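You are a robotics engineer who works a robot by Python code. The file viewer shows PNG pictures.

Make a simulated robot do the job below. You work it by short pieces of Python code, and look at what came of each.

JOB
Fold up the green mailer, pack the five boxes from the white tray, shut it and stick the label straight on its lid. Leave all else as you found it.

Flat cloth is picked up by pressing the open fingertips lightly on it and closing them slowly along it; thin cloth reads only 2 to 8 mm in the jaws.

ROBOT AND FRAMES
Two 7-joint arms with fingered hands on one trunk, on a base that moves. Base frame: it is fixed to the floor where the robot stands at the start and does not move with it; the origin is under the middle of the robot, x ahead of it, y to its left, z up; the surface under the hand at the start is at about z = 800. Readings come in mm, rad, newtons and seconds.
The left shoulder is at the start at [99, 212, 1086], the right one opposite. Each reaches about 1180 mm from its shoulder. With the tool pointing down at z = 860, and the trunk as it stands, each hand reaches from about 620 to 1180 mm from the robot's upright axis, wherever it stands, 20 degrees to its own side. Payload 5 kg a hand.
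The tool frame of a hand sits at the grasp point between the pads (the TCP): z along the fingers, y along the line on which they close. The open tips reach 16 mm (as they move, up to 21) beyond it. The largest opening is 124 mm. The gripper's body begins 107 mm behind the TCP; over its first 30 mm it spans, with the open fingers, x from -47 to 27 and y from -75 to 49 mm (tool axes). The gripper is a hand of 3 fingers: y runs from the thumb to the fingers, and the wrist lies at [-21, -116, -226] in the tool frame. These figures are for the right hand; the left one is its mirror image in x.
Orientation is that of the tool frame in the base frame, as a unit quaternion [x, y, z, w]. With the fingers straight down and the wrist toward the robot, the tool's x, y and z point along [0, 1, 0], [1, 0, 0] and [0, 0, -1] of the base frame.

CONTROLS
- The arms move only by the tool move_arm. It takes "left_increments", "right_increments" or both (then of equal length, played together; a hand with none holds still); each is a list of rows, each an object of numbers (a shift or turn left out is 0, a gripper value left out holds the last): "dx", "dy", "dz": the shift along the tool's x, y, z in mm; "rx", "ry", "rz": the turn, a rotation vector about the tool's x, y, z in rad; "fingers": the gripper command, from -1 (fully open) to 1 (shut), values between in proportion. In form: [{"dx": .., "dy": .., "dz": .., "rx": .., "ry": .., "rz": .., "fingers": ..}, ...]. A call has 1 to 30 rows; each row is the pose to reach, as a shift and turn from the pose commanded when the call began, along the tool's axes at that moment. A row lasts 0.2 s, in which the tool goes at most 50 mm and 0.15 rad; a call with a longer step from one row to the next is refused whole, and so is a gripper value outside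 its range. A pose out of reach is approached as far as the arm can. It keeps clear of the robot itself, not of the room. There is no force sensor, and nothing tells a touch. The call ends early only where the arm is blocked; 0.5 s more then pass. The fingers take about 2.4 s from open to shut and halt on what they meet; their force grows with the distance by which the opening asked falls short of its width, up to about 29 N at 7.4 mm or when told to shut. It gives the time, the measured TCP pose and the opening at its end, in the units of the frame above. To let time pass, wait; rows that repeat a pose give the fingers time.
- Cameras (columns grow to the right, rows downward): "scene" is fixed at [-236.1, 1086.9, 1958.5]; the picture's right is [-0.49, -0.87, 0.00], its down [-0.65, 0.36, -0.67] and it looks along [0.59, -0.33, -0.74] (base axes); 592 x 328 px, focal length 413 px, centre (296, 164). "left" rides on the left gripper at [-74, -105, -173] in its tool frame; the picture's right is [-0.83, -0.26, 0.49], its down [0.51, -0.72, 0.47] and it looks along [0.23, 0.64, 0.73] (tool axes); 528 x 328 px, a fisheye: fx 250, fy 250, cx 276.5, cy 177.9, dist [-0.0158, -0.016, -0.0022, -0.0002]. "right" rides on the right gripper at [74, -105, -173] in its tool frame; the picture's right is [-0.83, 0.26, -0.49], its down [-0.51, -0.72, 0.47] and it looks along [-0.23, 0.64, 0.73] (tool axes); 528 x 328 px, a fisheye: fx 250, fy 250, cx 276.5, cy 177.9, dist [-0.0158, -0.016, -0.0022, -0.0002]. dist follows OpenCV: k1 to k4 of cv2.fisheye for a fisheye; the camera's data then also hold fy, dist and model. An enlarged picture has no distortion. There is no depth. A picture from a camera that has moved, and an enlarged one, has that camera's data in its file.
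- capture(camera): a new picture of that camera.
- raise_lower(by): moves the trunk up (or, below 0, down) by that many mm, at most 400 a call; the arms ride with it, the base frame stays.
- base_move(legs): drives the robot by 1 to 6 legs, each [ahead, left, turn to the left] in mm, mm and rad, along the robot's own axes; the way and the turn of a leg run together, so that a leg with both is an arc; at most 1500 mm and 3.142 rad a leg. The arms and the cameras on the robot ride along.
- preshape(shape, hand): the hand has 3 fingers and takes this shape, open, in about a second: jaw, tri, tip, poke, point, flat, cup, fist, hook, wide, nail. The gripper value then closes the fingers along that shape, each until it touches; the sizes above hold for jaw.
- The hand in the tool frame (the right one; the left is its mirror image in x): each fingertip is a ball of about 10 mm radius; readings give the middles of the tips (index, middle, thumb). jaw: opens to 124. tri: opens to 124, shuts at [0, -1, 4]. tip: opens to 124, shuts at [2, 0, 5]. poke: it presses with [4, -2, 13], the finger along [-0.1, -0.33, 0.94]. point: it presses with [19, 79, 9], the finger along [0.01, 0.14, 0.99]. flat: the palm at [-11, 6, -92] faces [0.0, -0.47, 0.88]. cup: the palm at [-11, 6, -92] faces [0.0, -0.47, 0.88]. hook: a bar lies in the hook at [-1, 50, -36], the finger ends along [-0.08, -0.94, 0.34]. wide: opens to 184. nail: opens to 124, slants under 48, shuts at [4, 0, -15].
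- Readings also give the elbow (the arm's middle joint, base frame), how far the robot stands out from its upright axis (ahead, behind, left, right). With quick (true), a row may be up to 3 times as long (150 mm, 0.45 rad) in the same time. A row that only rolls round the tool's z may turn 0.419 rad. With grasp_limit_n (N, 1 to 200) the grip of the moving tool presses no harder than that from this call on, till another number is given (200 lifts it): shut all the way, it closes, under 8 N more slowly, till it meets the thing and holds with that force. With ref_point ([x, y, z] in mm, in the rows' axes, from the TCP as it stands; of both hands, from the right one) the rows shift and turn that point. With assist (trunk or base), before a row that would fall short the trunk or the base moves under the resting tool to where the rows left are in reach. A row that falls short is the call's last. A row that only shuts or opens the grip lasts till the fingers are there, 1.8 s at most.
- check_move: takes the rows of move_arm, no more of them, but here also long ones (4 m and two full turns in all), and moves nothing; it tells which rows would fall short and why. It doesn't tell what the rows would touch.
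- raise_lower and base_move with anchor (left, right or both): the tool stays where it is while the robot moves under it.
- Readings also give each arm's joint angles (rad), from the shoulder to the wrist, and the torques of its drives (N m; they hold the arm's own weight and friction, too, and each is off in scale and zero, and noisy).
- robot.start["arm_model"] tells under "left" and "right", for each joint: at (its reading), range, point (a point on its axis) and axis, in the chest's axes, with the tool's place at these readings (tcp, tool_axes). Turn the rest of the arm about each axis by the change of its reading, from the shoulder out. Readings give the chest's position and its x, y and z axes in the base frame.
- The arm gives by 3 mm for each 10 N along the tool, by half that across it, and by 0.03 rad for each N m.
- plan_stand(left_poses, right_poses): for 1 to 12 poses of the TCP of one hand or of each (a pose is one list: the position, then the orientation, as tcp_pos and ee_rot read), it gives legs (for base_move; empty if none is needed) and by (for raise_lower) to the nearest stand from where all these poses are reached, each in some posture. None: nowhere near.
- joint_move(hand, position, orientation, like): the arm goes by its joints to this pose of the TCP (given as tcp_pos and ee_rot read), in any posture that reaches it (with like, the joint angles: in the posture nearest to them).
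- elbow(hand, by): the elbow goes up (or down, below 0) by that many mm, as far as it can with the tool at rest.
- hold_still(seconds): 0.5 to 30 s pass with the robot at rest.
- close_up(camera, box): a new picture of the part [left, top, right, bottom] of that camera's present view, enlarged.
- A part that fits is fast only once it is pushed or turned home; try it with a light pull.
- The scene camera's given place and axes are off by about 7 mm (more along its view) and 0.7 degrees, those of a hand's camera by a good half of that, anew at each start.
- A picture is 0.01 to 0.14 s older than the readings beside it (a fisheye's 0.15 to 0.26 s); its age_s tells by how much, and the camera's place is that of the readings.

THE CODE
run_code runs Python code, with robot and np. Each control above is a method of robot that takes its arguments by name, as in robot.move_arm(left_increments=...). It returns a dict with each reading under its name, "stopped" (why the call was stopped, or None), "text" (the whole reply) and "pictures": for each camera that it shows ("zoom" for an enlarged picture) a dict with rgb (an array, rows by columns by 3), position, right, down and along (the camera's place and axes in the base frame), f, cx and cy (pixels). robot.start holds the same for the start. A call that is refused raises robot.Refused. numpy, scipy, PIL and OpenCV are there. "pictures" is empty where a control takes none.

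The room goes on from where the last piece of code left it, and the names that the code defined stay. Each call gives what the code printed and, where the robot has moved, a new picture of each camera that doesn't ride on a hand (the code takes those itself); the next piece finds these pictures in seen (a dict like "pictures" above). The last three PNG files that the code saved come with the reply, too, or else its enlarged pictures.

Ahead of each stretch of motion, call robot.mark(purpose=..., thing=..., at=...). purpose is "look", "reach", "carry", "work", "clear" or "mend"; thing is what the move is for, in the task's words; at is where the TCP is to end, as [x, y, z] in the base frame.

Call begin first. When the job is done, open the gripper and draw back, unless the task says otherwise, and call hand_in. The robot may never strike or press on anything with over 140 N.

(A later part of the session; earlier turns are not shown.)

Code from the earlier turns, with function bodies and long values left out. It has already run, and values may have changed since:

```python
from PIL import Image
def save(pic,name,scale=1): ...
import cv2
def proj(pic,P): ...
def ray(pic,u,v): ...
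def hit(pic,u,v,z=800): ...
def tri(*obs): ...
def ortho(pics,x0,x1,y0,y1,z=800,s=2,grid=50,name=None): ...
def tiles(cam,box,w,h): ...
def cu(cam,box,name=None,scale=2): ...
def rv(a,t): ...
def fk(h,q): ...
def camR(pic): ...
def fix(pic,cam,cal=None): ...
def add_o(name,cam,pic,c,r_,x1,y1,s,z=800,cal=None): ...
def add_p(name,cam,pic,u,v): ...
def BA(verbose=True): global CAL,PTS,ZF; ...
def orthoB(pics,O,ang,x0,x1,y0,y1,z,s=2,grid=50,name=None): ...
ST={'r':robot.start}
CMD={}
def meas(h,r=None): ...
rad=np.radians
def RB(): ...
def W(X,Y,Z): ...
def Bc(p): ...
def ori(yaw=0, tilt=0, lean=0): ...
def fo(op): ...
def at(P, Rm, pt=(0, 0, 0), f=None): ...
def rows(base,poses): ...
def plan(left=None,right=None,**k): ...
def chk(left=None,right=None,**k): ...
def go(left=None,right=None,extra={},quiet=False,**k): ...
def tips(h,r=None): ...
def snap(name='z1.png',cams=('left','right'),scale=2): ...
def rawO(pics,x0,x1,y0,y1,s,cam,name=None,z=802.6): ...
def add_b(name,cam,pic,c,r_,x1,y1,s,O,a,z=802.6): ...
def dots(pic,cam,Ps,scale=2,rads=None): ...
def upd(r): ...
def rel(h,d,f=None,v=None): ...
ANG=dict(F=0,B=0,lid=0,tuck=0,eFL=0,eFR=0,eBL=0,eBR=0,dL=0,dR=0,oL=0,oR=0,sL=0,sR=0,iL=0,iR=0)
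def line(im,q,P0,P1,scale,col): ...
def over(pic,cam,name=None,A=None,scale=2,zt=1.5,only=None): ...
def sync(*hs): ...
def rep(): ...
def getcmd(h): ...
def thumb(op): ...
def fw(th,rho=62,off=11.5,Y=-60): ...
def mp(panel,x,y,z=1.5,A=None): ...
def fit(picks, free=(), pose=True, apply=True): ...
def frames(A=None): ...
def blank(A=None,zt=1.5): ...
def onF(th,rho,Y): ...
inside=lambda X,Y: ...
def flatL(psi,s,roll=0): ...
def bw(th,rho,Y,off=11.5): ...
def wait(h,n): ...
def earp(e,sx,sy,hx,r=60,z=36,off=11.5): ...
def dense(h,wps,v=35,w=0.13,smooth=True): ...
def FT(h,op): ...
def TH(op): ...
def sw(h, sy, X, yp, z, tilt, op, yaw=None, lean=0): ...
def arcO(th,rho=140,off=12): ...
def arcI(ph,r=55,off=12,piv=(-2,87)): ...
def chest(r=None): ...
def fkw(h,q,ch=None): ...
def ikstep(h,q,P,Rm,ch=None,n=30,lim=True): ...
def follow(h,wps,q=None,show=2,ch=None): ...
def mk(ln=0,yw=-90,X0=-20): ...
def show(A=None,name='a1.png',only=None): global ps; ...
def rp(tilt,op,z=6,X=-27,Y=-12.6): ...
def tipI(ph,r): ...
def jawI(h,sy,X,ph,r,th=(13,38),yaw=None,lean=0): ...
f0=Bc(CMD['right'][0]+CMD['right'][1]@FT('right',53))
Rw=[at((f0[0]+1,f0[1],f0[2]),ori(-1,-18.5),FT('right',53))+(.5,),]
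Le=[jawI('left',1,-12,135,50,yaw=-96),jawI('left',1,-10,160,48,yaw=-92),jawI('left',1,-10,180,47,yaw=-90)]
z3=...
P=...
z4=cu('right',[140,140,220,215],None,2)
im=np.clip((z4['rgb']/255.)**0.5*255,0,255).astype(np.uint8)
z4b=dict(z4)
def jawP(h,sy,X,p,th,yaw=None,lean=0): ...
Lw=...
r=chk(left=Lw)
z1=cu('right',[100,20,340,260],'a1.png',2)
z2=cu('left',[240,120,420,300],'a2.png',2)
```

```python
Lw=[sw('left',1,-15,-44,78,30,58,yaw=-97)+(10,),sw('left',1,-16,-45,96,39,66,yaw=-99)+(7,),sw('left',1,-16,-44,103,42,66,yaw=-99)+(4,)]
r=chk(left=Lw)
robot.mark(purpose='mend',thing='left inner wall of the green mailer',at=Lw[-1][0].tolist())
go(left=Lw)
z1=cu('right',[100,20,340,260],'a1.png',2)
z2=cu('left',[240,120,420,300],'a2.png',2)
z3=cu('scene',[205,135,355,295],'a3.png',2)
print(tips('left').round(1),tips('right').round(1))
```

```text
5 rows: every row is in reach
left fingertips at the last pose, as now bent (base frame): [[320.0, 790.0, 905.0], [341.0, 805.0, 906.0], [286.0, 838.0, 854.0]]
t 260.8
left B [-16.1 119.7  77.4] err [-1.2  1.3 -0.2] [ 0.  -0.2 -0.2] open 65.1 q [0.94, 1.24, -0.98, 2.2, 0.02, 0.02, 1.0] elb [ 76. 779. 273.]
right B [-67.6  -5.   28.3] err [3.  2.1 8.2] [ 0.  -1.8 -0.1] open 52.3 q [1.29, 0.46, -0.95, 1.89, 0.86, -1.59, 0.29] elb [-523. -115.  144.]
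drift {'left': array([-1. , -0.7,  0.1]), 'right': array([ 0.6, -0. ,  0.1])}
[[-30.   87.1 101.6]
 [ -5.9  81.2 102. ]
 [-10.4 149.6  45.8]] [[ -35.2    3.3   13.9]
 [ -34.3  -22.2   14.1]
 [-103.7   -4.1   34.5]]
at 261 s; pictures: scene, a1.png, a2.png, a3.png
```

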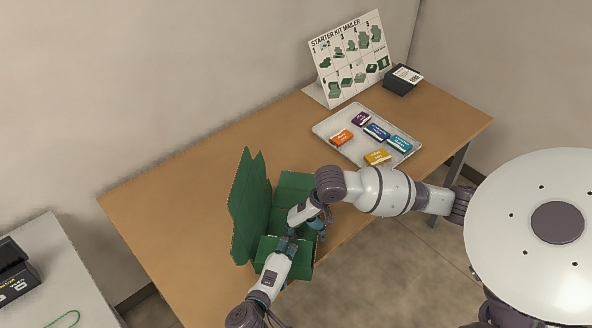

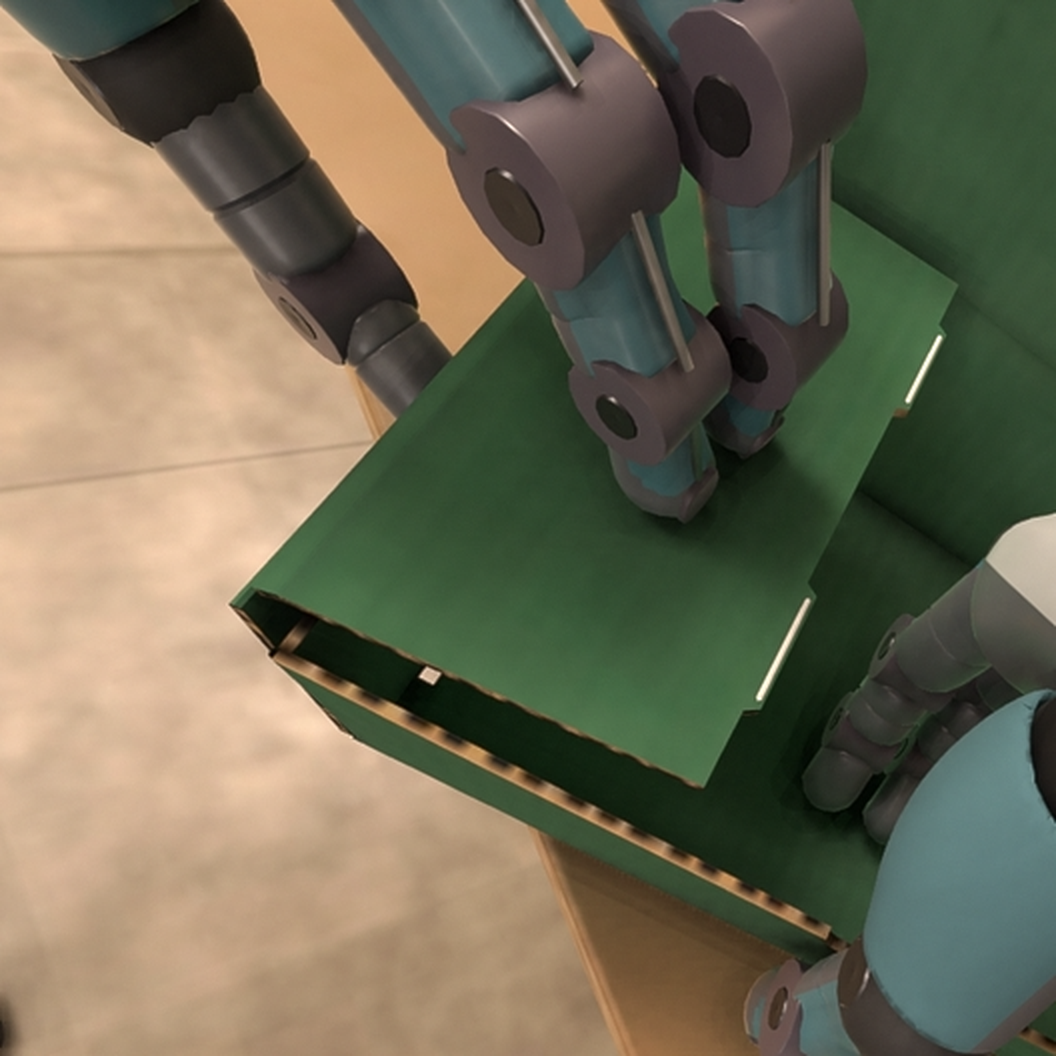

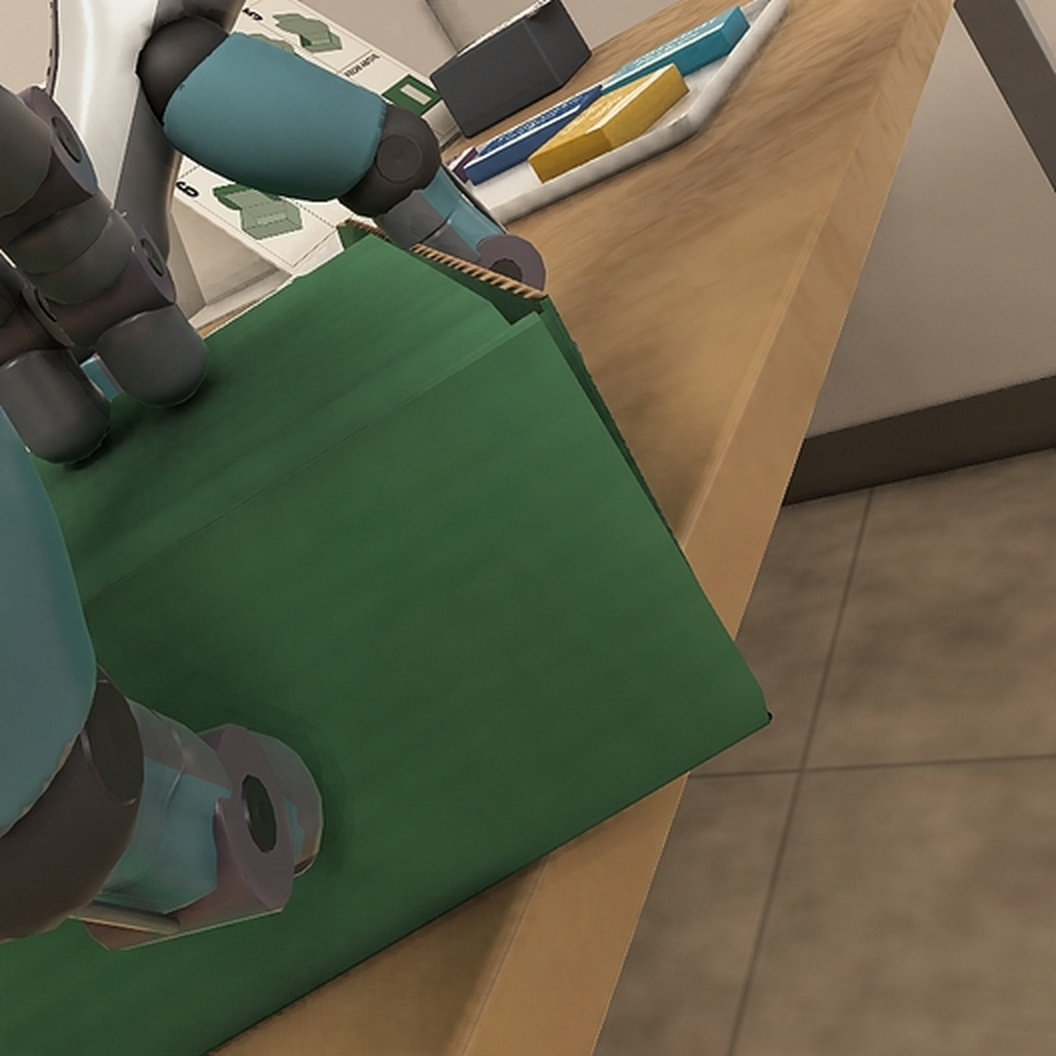

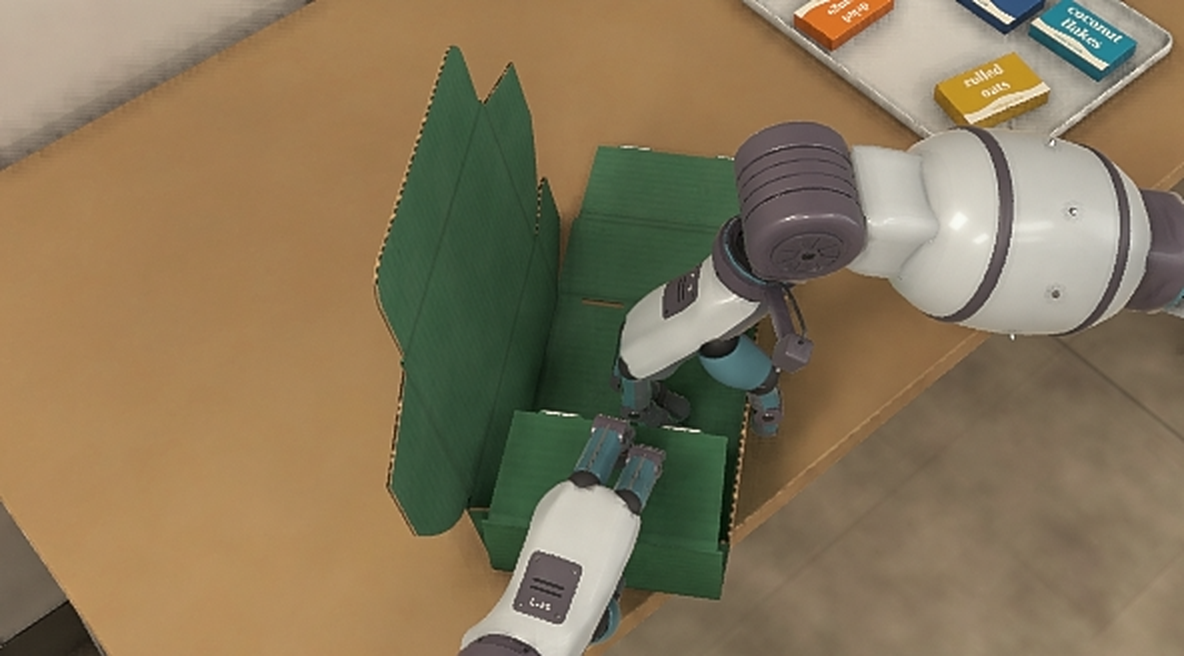

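```python
def err(h): return RB().T@(meas(h)[0]-CMD[h][0])
Lw=[jawP('left',1,-15,(-47,91),(19,42),yaw=-99)+(7,),jawP('left',1,-14,(-47.5,80),(18,40),yaw=-98)+(7,)]
L2_=[jawP('left',1,-13,(-46,70),(17,39),yaw=-96)+(7,),jawP('left',1,-12,(-42,60),(15.5,38),yaw=-94)+(7,)]
r=chk(left=Lw+L2_)
robot.mark(purpose='work',thing='left inner wall of the green mailer',at=L2_[-1][0].tolist())
go(left=Lw,quiet=True); print(err('left'),ST['r']['left_opening'])
if np.linalg.norm(err('left'))<4.5: go(left=L2_)
z1=cu('right',[100,20,340,260],'a1.png',2)
z2=cu('left',[240,120,420,300],'a2.png',2)
print(tips('left').round(1),tips('right').round(1))
```

```text
4 rows: every row is in reach
left fingertips at the last pose, as now bent (base frame): [[330.0, 790.0, 863.0], [347.0, 806.0, 863.0], [274.0, 849.0, 834.0]]
[-1.1 -0.5  4. ] 60.1
t 262.9
left B [-10.9 117.6  52.1] err [ 2.8  0.2 -0. ] [-0.3  0.1  0. ] open 52.4 q [1.66, 1.22, -1.67, 2.24, 0.51, -0.37, 0.75] elb [129. 713. 354.]
right B [-67.8  -4.7  27.5] err [3.4 1.6 7.2] [ 0.3 -1.8 -0.2] open 52.1 q [1.28, 0.46, -0.95, 1.89, 0.86, -1.59, 0.28] elb [-523. -118.  144.]
drift {'left': array([-0.3,  1.1, -1.1]), 'right': array([-0.6,  0.7,  0.2])}
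[[-21.9  82.4  61. ]
 [  2.3  81.3  61.4]
 [ -8.8 146.7  37.8]] [[ -34.2    2.2   12.6]
 [ -34.5  -21.9   13.3]
 [-103.8   -3.8   33.7]]
at 264 s; pictures: scene, a1.png, a2.png
```

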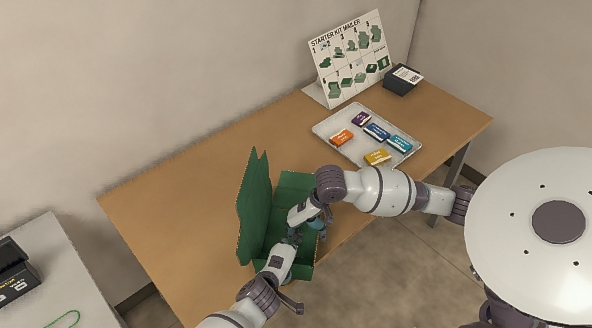

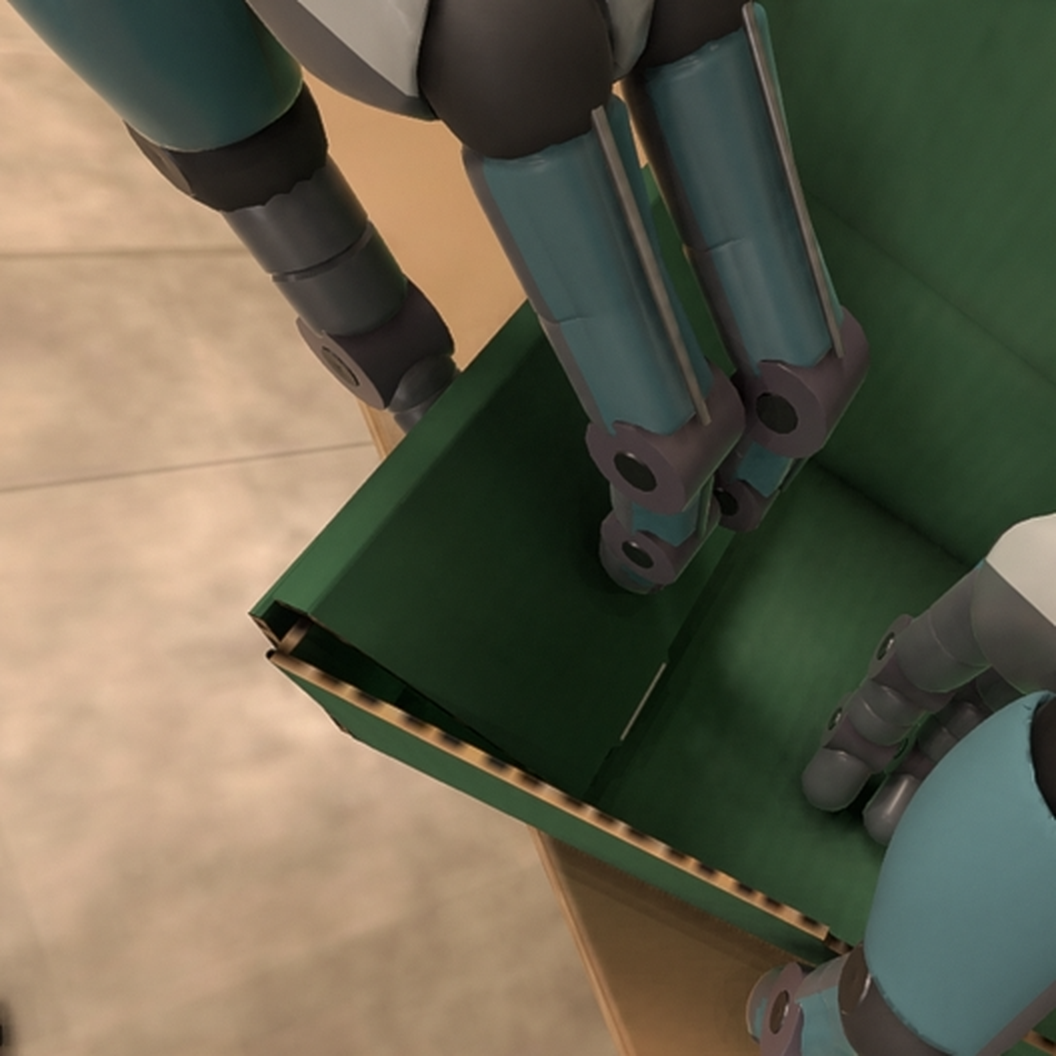

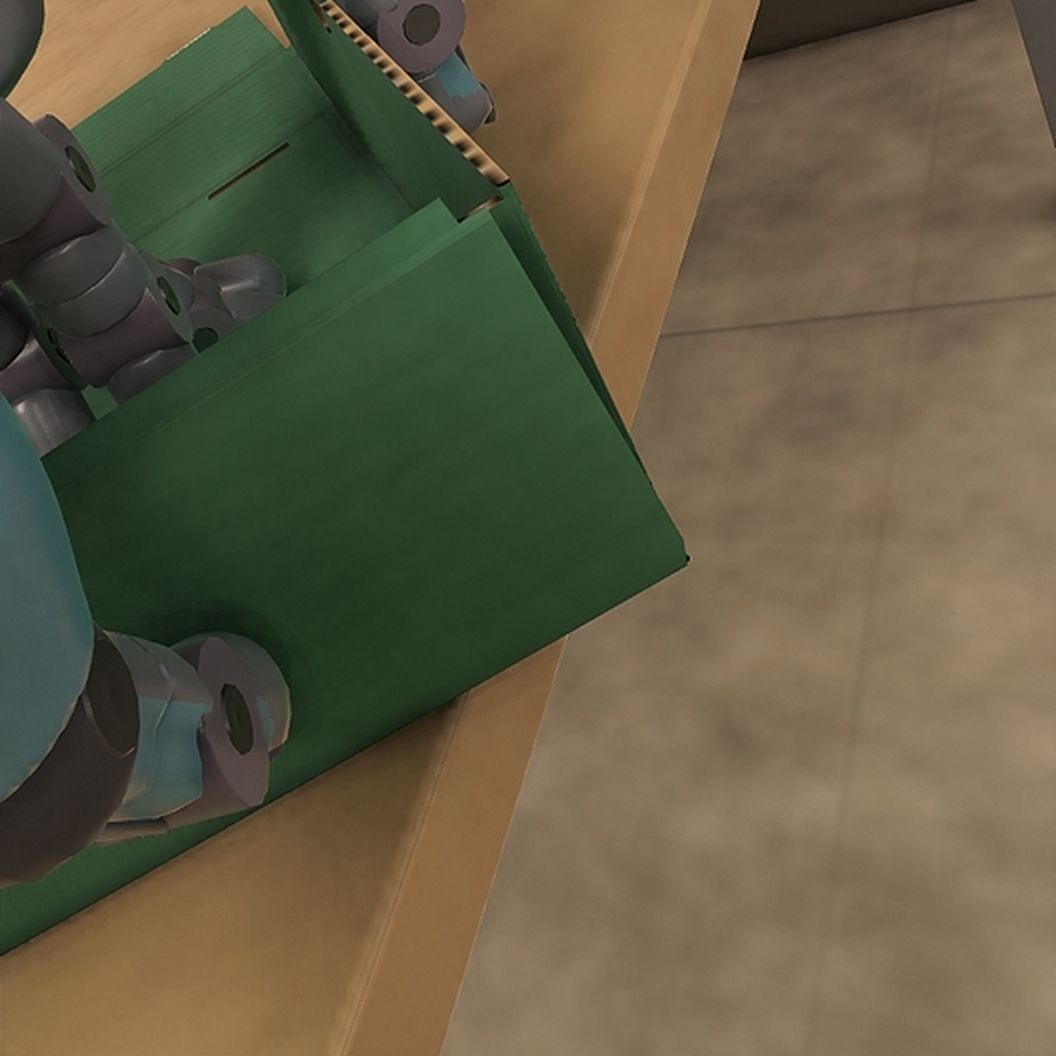

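```python
Lw=[jawP('left',1,-11,(-36,50),(14,37.5),yaw=-92)+(4,),jawP('left',1,-10,(-28,42),(13,37),yaw=-90)+(3,),jawP('left',1,-10,(-18.5,36),(12,36.5),yaw=-90)+(3,)]
e=at((-10,128-3.25,35.5),ori(-90,-4),(3,0,4),1.0)
Lw.append(e+(0.3,))
r=chk(left=Lw)
robot.mark(purpose='work',thing='left inner wall of the green mailer',at=Lw[-1][0].tolist())
go(left=Lw)
z1=cu('right',[100,20,340,260],'a1.png',2)
z2=cu('left',[240,120,420,300],'a2.png',2)
print(tips('left').round(1),tips('right').round(1)); print(ST['r']['text'][:200])
```

```text
9 rows: every row is in reach
left fingertips at the last pose, as now bent (base frame): [[318.0, 802.0, 833.0], [332.0, 822.0, 834.0], [277.0, 843.0, 840.0]]
t 266.2
left B [-14.5 125.   40.9] err [-1.8  1.6  0.5] [ 0.   0.2 -0. ] open 19.2 q [1.9, 1.05, -1.79, 2.2, 0.98, -0.83, 0.59] elb [157. 627. 386.]
right B [-68.5  -5.   29.6] err [2.1 1.9 9.9] [ 0.1 -1.9 -0.2] open 50.3 q [1.29, 0.46, -0.95, 1.89, 0.86, -1.59, 0.29] elb [-521. -117.  140.]
drift {'left': array([ 0.3, -1. ,  0.9]), 'right': array([ 0.7, -0.6, -0.5])}
[[-22.7 112.5  37.4]
 [  0.4 110.7  36.3]
 [-15.7 136.9  40.8]] [[ -35.2    2.5   14.3]
 [ -35.2  -22.2   15.5]
 [-106.4   -4.3   36.7]]
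time_s: 266.2
left_tcp_pos: [296.6, 826.7, 840.9]
left_ee_rot: [0.895, 0.445, -0.017, -0.031]
left_opening: 19.2
left_shape: jaw
left_fingertips: [[-8.2, 12.7, 2.6], [14.9, 14.6, 3.5], [-1.2, -11.9, 0
at 266 s; pictures: scene, a1.png, a2.png
```

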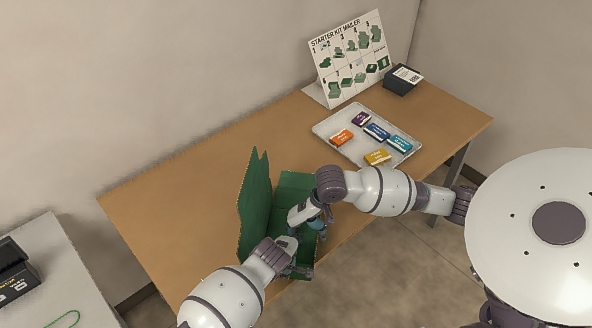

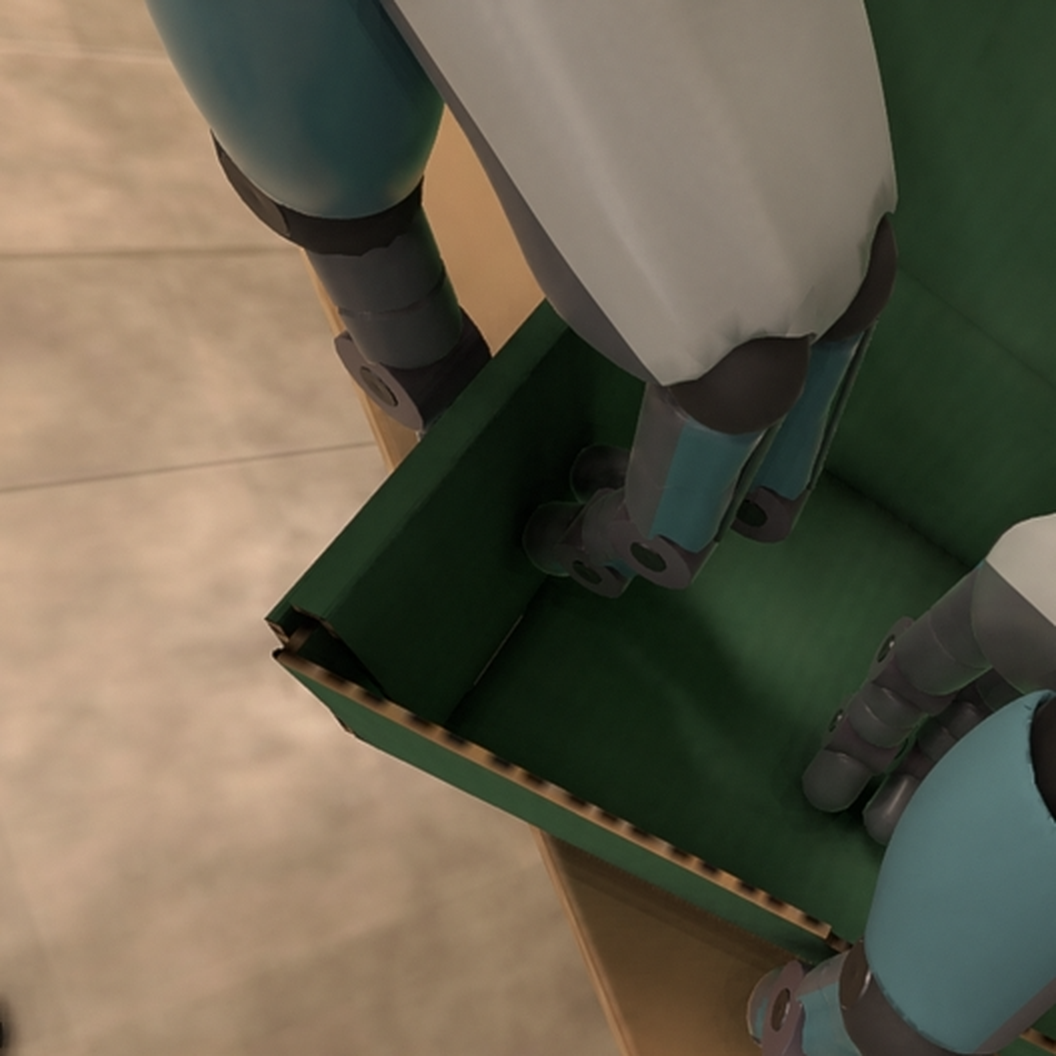

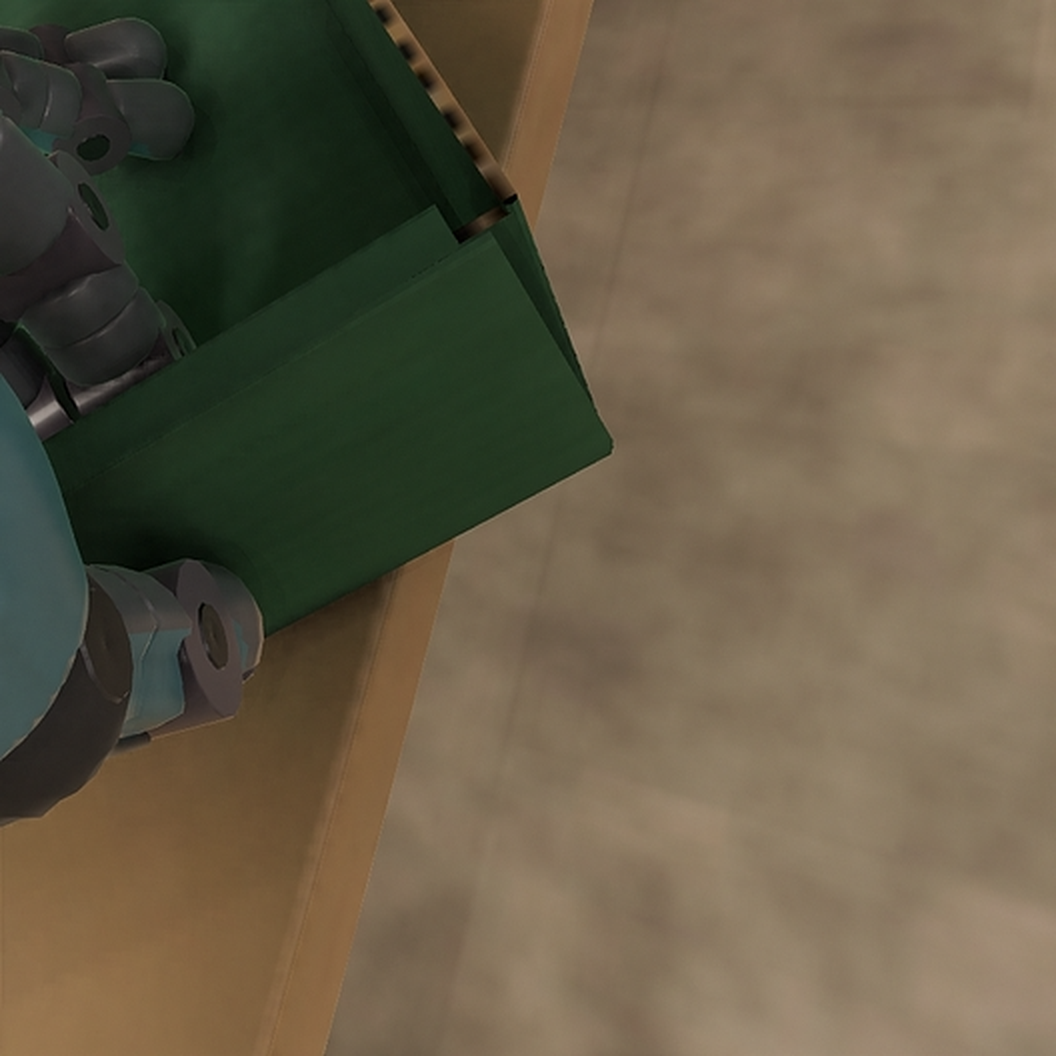

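```python
def br(p,g=0.5):
    q=dict(p); q['rgb']=np.clip((p['rgb']/255.)**g*255,0,255).astype(np.uint8); return q
z4=br(cu('right',[140,130,240,215],None,2)); save(z4,'a1.png',2)
ANG.update(oL=90,sL=90,iL=90,eFL=90,eBL=90,F=87,B=85)
over(z4,'right','a2.png',only=['oL','sL','iL','eFL','F','base','slotL-1','slotL1'])
z5=br(cu('right',[200,100,300,185],None,2)); save(z5,'a3.png',2)
print(ST['r']['text'])
```

```text
time_s: 266.2
left_tcp_pos: [296.6, 826.7, 840.9]
left_ee_rot: [0.895, 0.445, -0.017, -0.031]
left_opening: 19.2
left_shape: jaw
left_fingertips: [[-8.2, 12.7, 2.6], [14.9, 14.6, 3.5], [-1.2, -11.9, 0.9]]
left_joint angles: [1.904, 1.047, -1.791, 2.203, 0.984, -0.831, 0.59]
left_joint torques: [31.36, -0.69, 17.64, 2.47, -1.21, 2.22, -0.18]
left_elbow: [-0.4, 1266.6, 1185.6]
right_tcp_pos: [367.7, 705.2, 829.6]
right_ee_rot: [0.324, 0.935, -0.136, -0.048]
right_opening: 50.3
right_shape: jaw
right_fingertips: [[8.1, 36.1, 5.2], [-16.6, 36.3, 3.9], [0.0, -38.4, 4.0]]
right_joint angles: [1.286, 0.463, -0.949, 1.89, 0.859, -1.59, 0.286]
right_joint torques: [23.74, 1.3, 5.93, 0.42, -0.08, -0.6, 0.45]
right_elbow: [183.5, 276.7, 939.8]
left joints allow a turn about the tool's z of: [2.967, -1.571]
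trunk travel left (down, up): [-427.0, 137.0]
robot x, y, heading: [-263.9, 623.0, 0.112]
stands out: [722.0, 262.0, 690.0, 489.0]
chest position: [-213.8, 631.0, 1240.7]
chest axes: [[0.8805, 0.1011, -0.463], [-0.114, 0.9935, 0.0001], [0.46, 0.0527, 0.8863]]
at 266 s; pictures: a1.png, a2.png, a3.png
```

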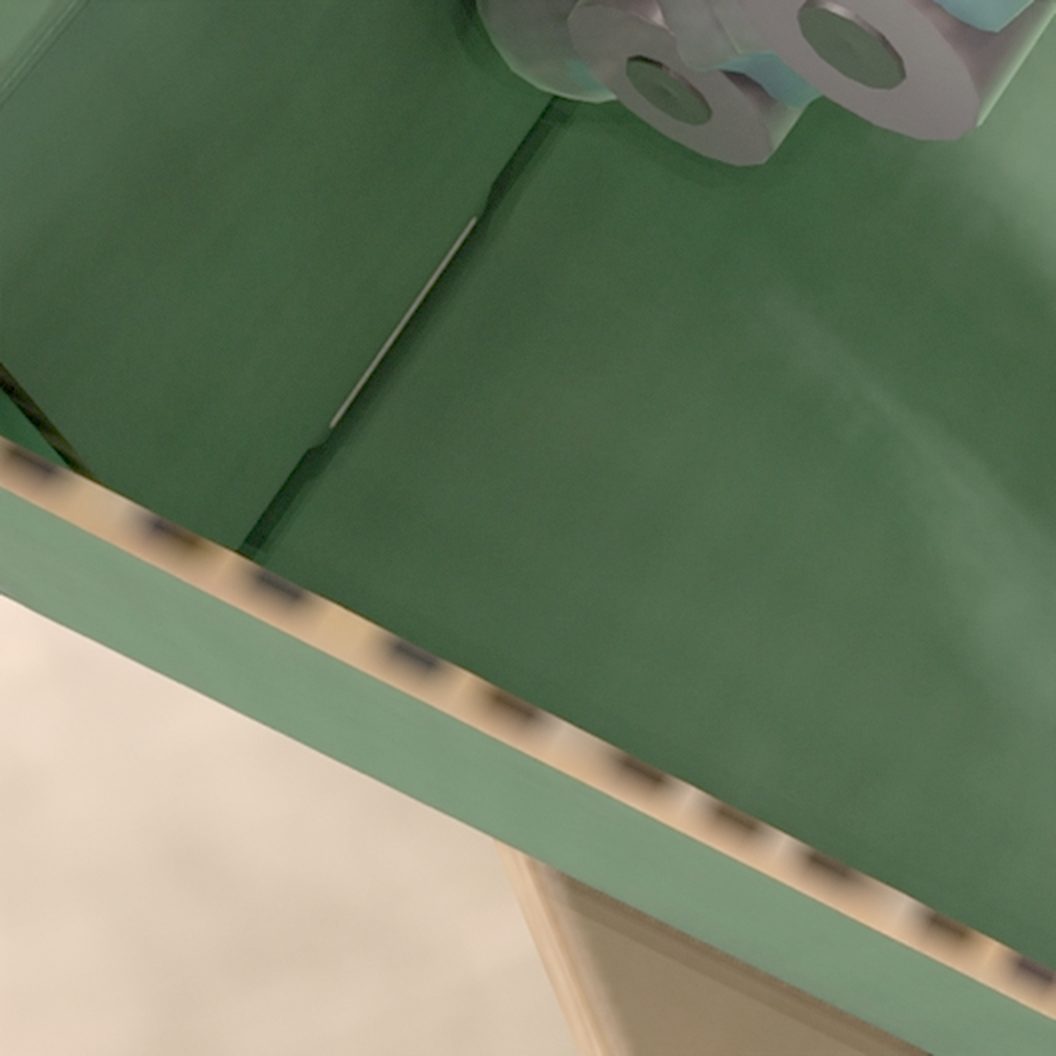

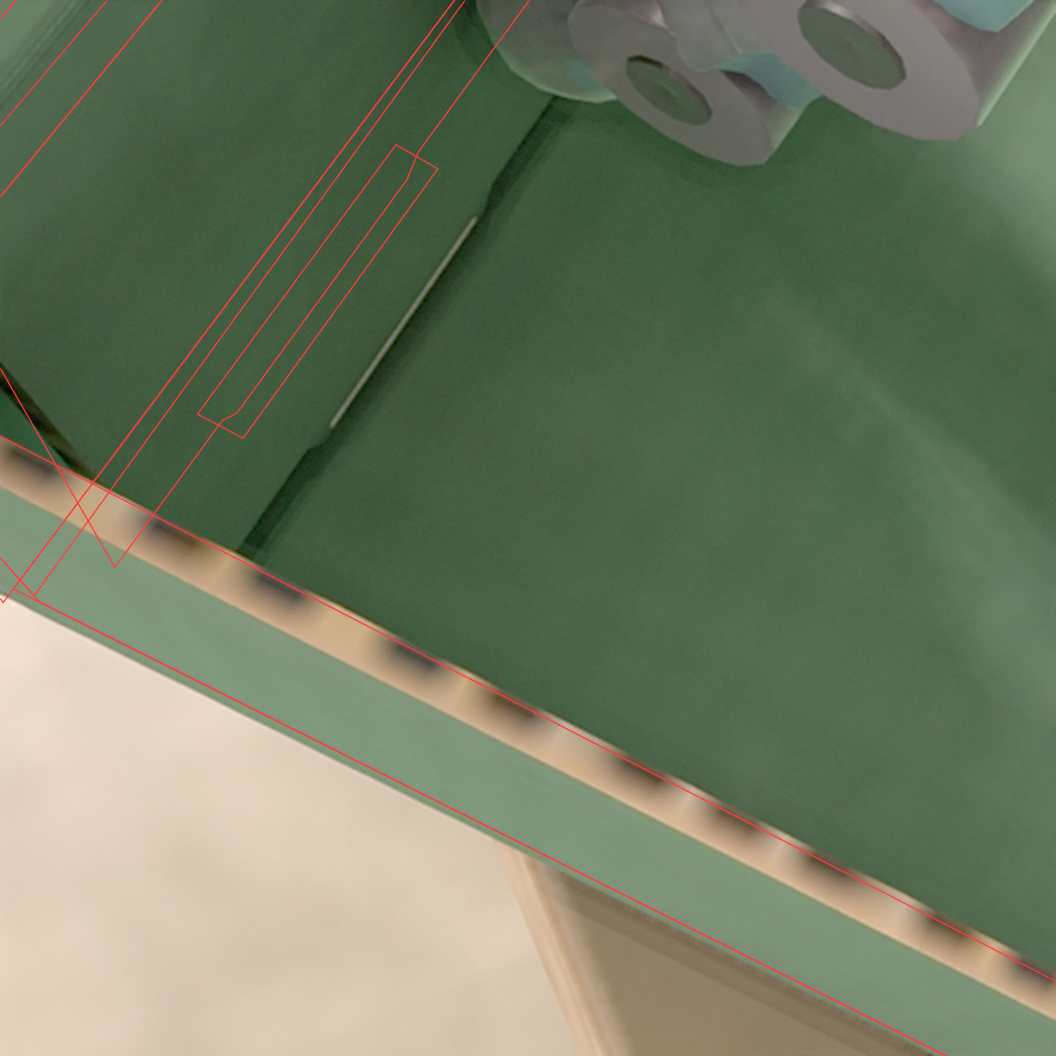

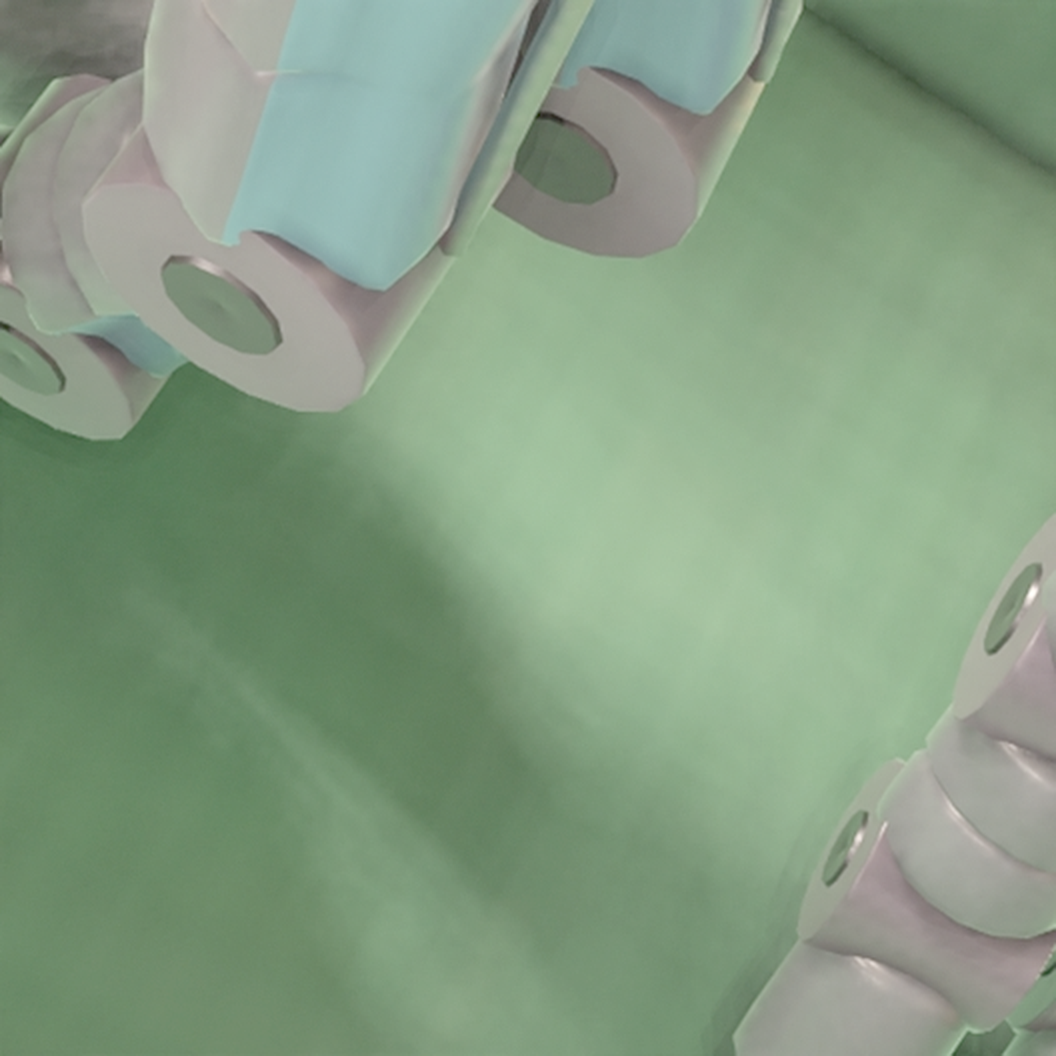

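```python
z1=br(cu('right',[110,60,290,220],None,2),0.55)
q=fix(z1,'right'); im=cv2.resize(np.ascontiguousarray(z1['rgb']),None,fx=2,fy=2,interpolation=cv2.INTER_CUBIC)
for t in tips('left'):
    u=proj(q,W(*t)); d=np.linalg.norm(W(*t)-q['position']); cv2.circle(im,(int(u[0]*2),int(u[1]*2)),int(2*q['f']*10/d),(255,255,0),1)
Image.fromarray(im).save('a1.png')
def onX(pic,cam,s,u,v,X):
    q=fix(pic,cam); d=RB().T@ray(q,(u+.5)/s-.5,(v+.5)/s-.5); c=Bc(q['position']); return c+d*(X-c[0])/d[0]
def onZ(pic,cam,s,u,v,Z):
    q=fix(pic,cam); d=RB().T@ray(q,(u+.5)/s-.5,(v+.5)/s-.5); c=Bc(q['position']); return c+d*(Z-c[2])/d[2]
print(onZ(z4,'right',2,331,428,4),onZ(z4,'right',2,476,217,4))
z6=br(cu('right',[130,140,190,200],None,2),0.55); save(z6,'a2.png',2)
z7=br(cu('left',[290,130,360,200],None,2),0.55); save(z7,'a3.png',2)
```

```text
[-57.7 113.1   4. ] [-31.  113.4   4. ]
at 266 s; pictures: a1.png, a2.png, a3.png
```

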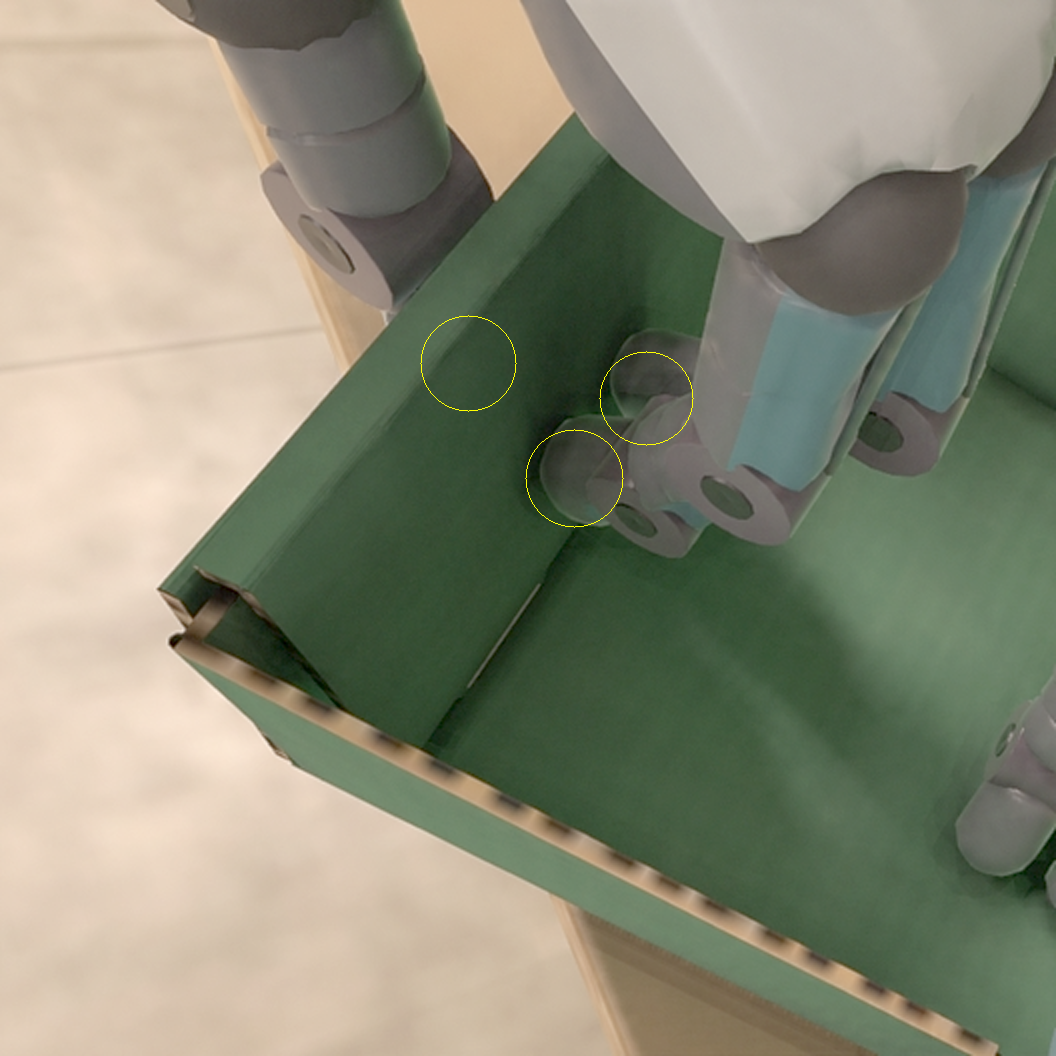

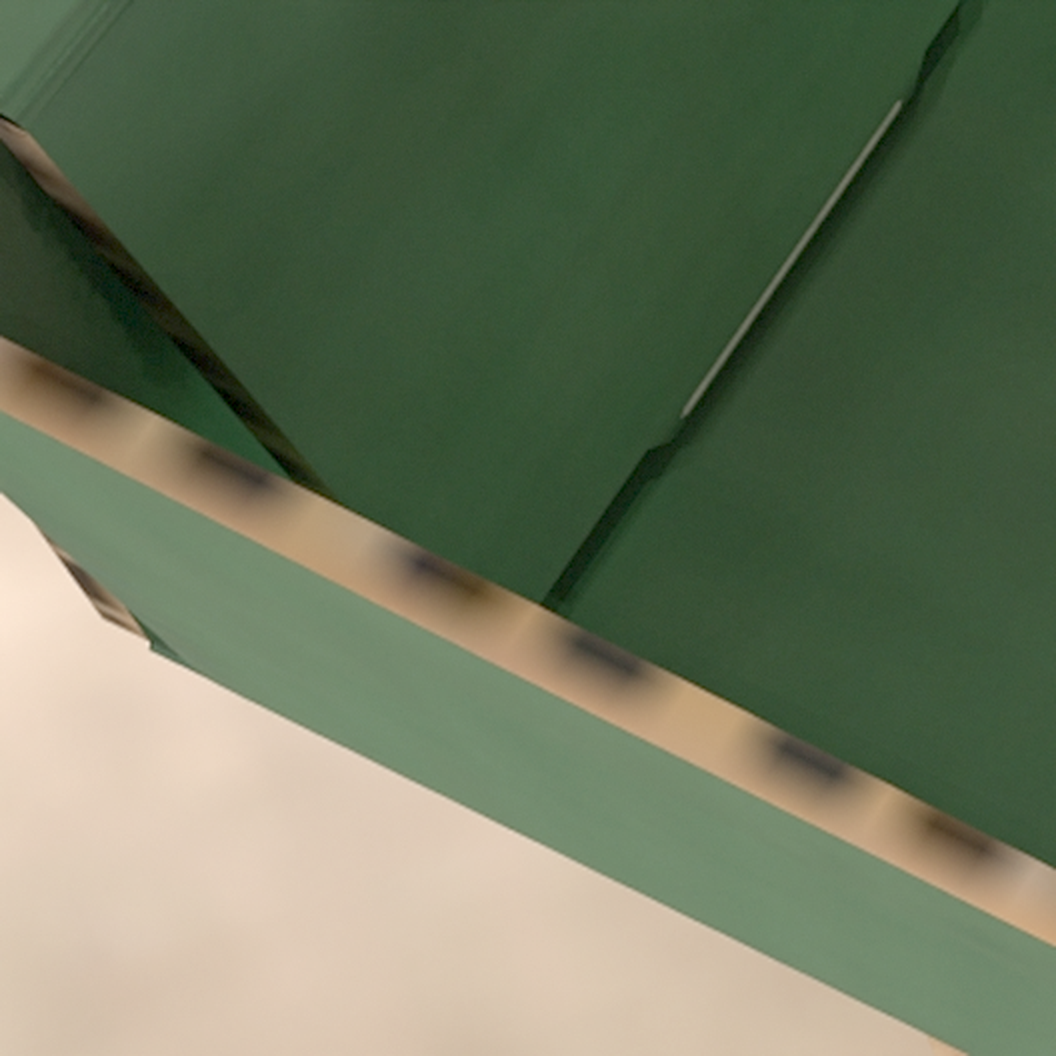

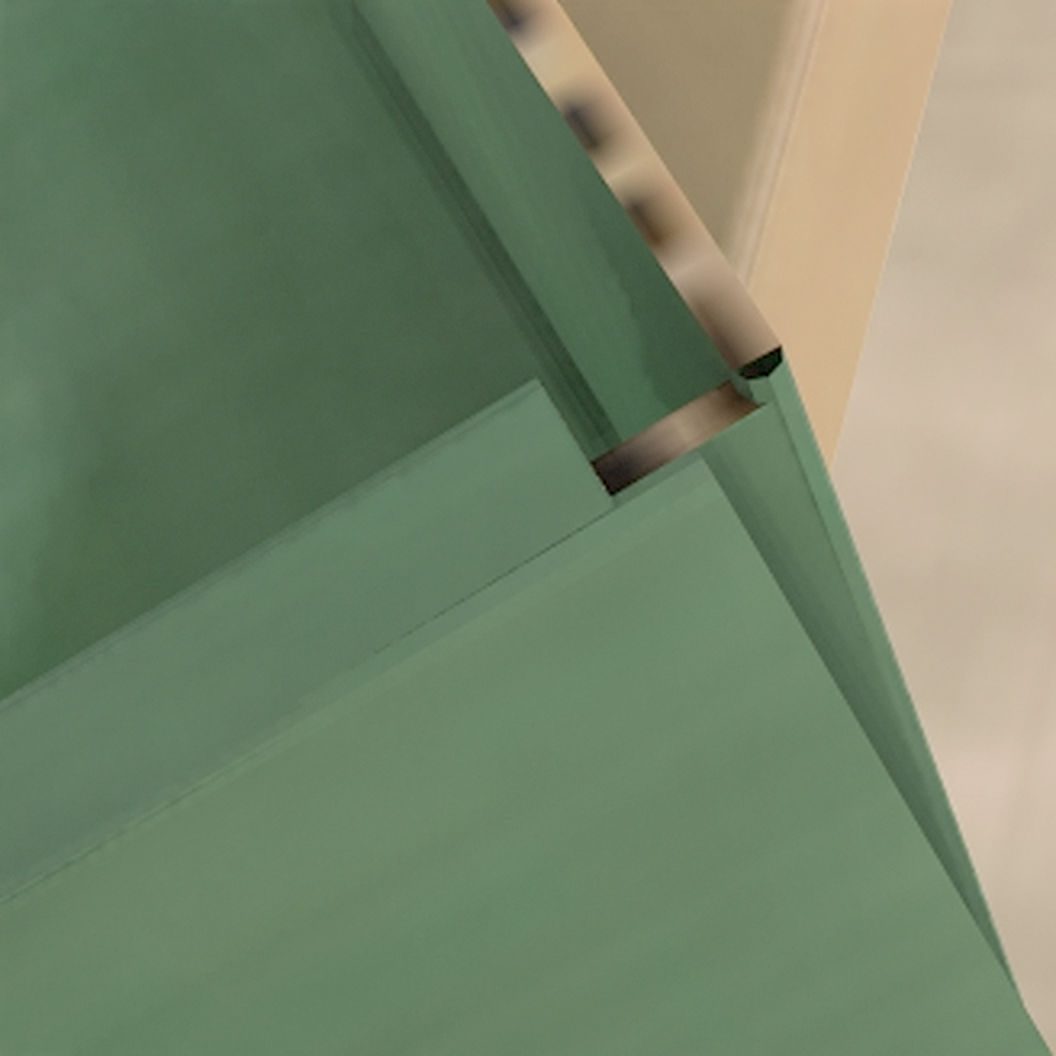

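```python
def tr2(*o):
    p,res=tri(*[(fix(pic,cam),(u+.5)/s-.5,(v+.5)/s-.5) for pic,cam,s,u,v in o]); return Bc(p).round(1),np.round(res,1)
print('outer corner',tr2((z1,'right',2,160,590),(z7,'left',2,702,458)))
print('A',tr2((z1,'right',2,197,569),(z7,'left',2,613,497)))
print('B',tr2((z1,'right',2,245,589),(z7,'left',2,538,379)))
print('F corner',tr2((z1,'right',2,172,642),(z7,'left',2,782,347)))
z8=br(cu('right',[145,140,185,180],None,2),0.55); save(z8,'a1.png',2)
z9=br(cu('scene',[255,235,335,290],None,2),0.7); save(z9,'a2.png',2)
```

```text
outer corner (array([-86. , 131.7,  84.8]), array([0.3, 0.3]))
A (array([-81.8, 130.5,  84.1]), array([0., 0.]))
B (array([-81.7, 124.4,  86. ]), array([0., 0.]))
F corner (array([-90.9, 127.7,  83.4]), array([0.2, 0.2]))
at 266 s; pictures: a1.png, a2.png
```

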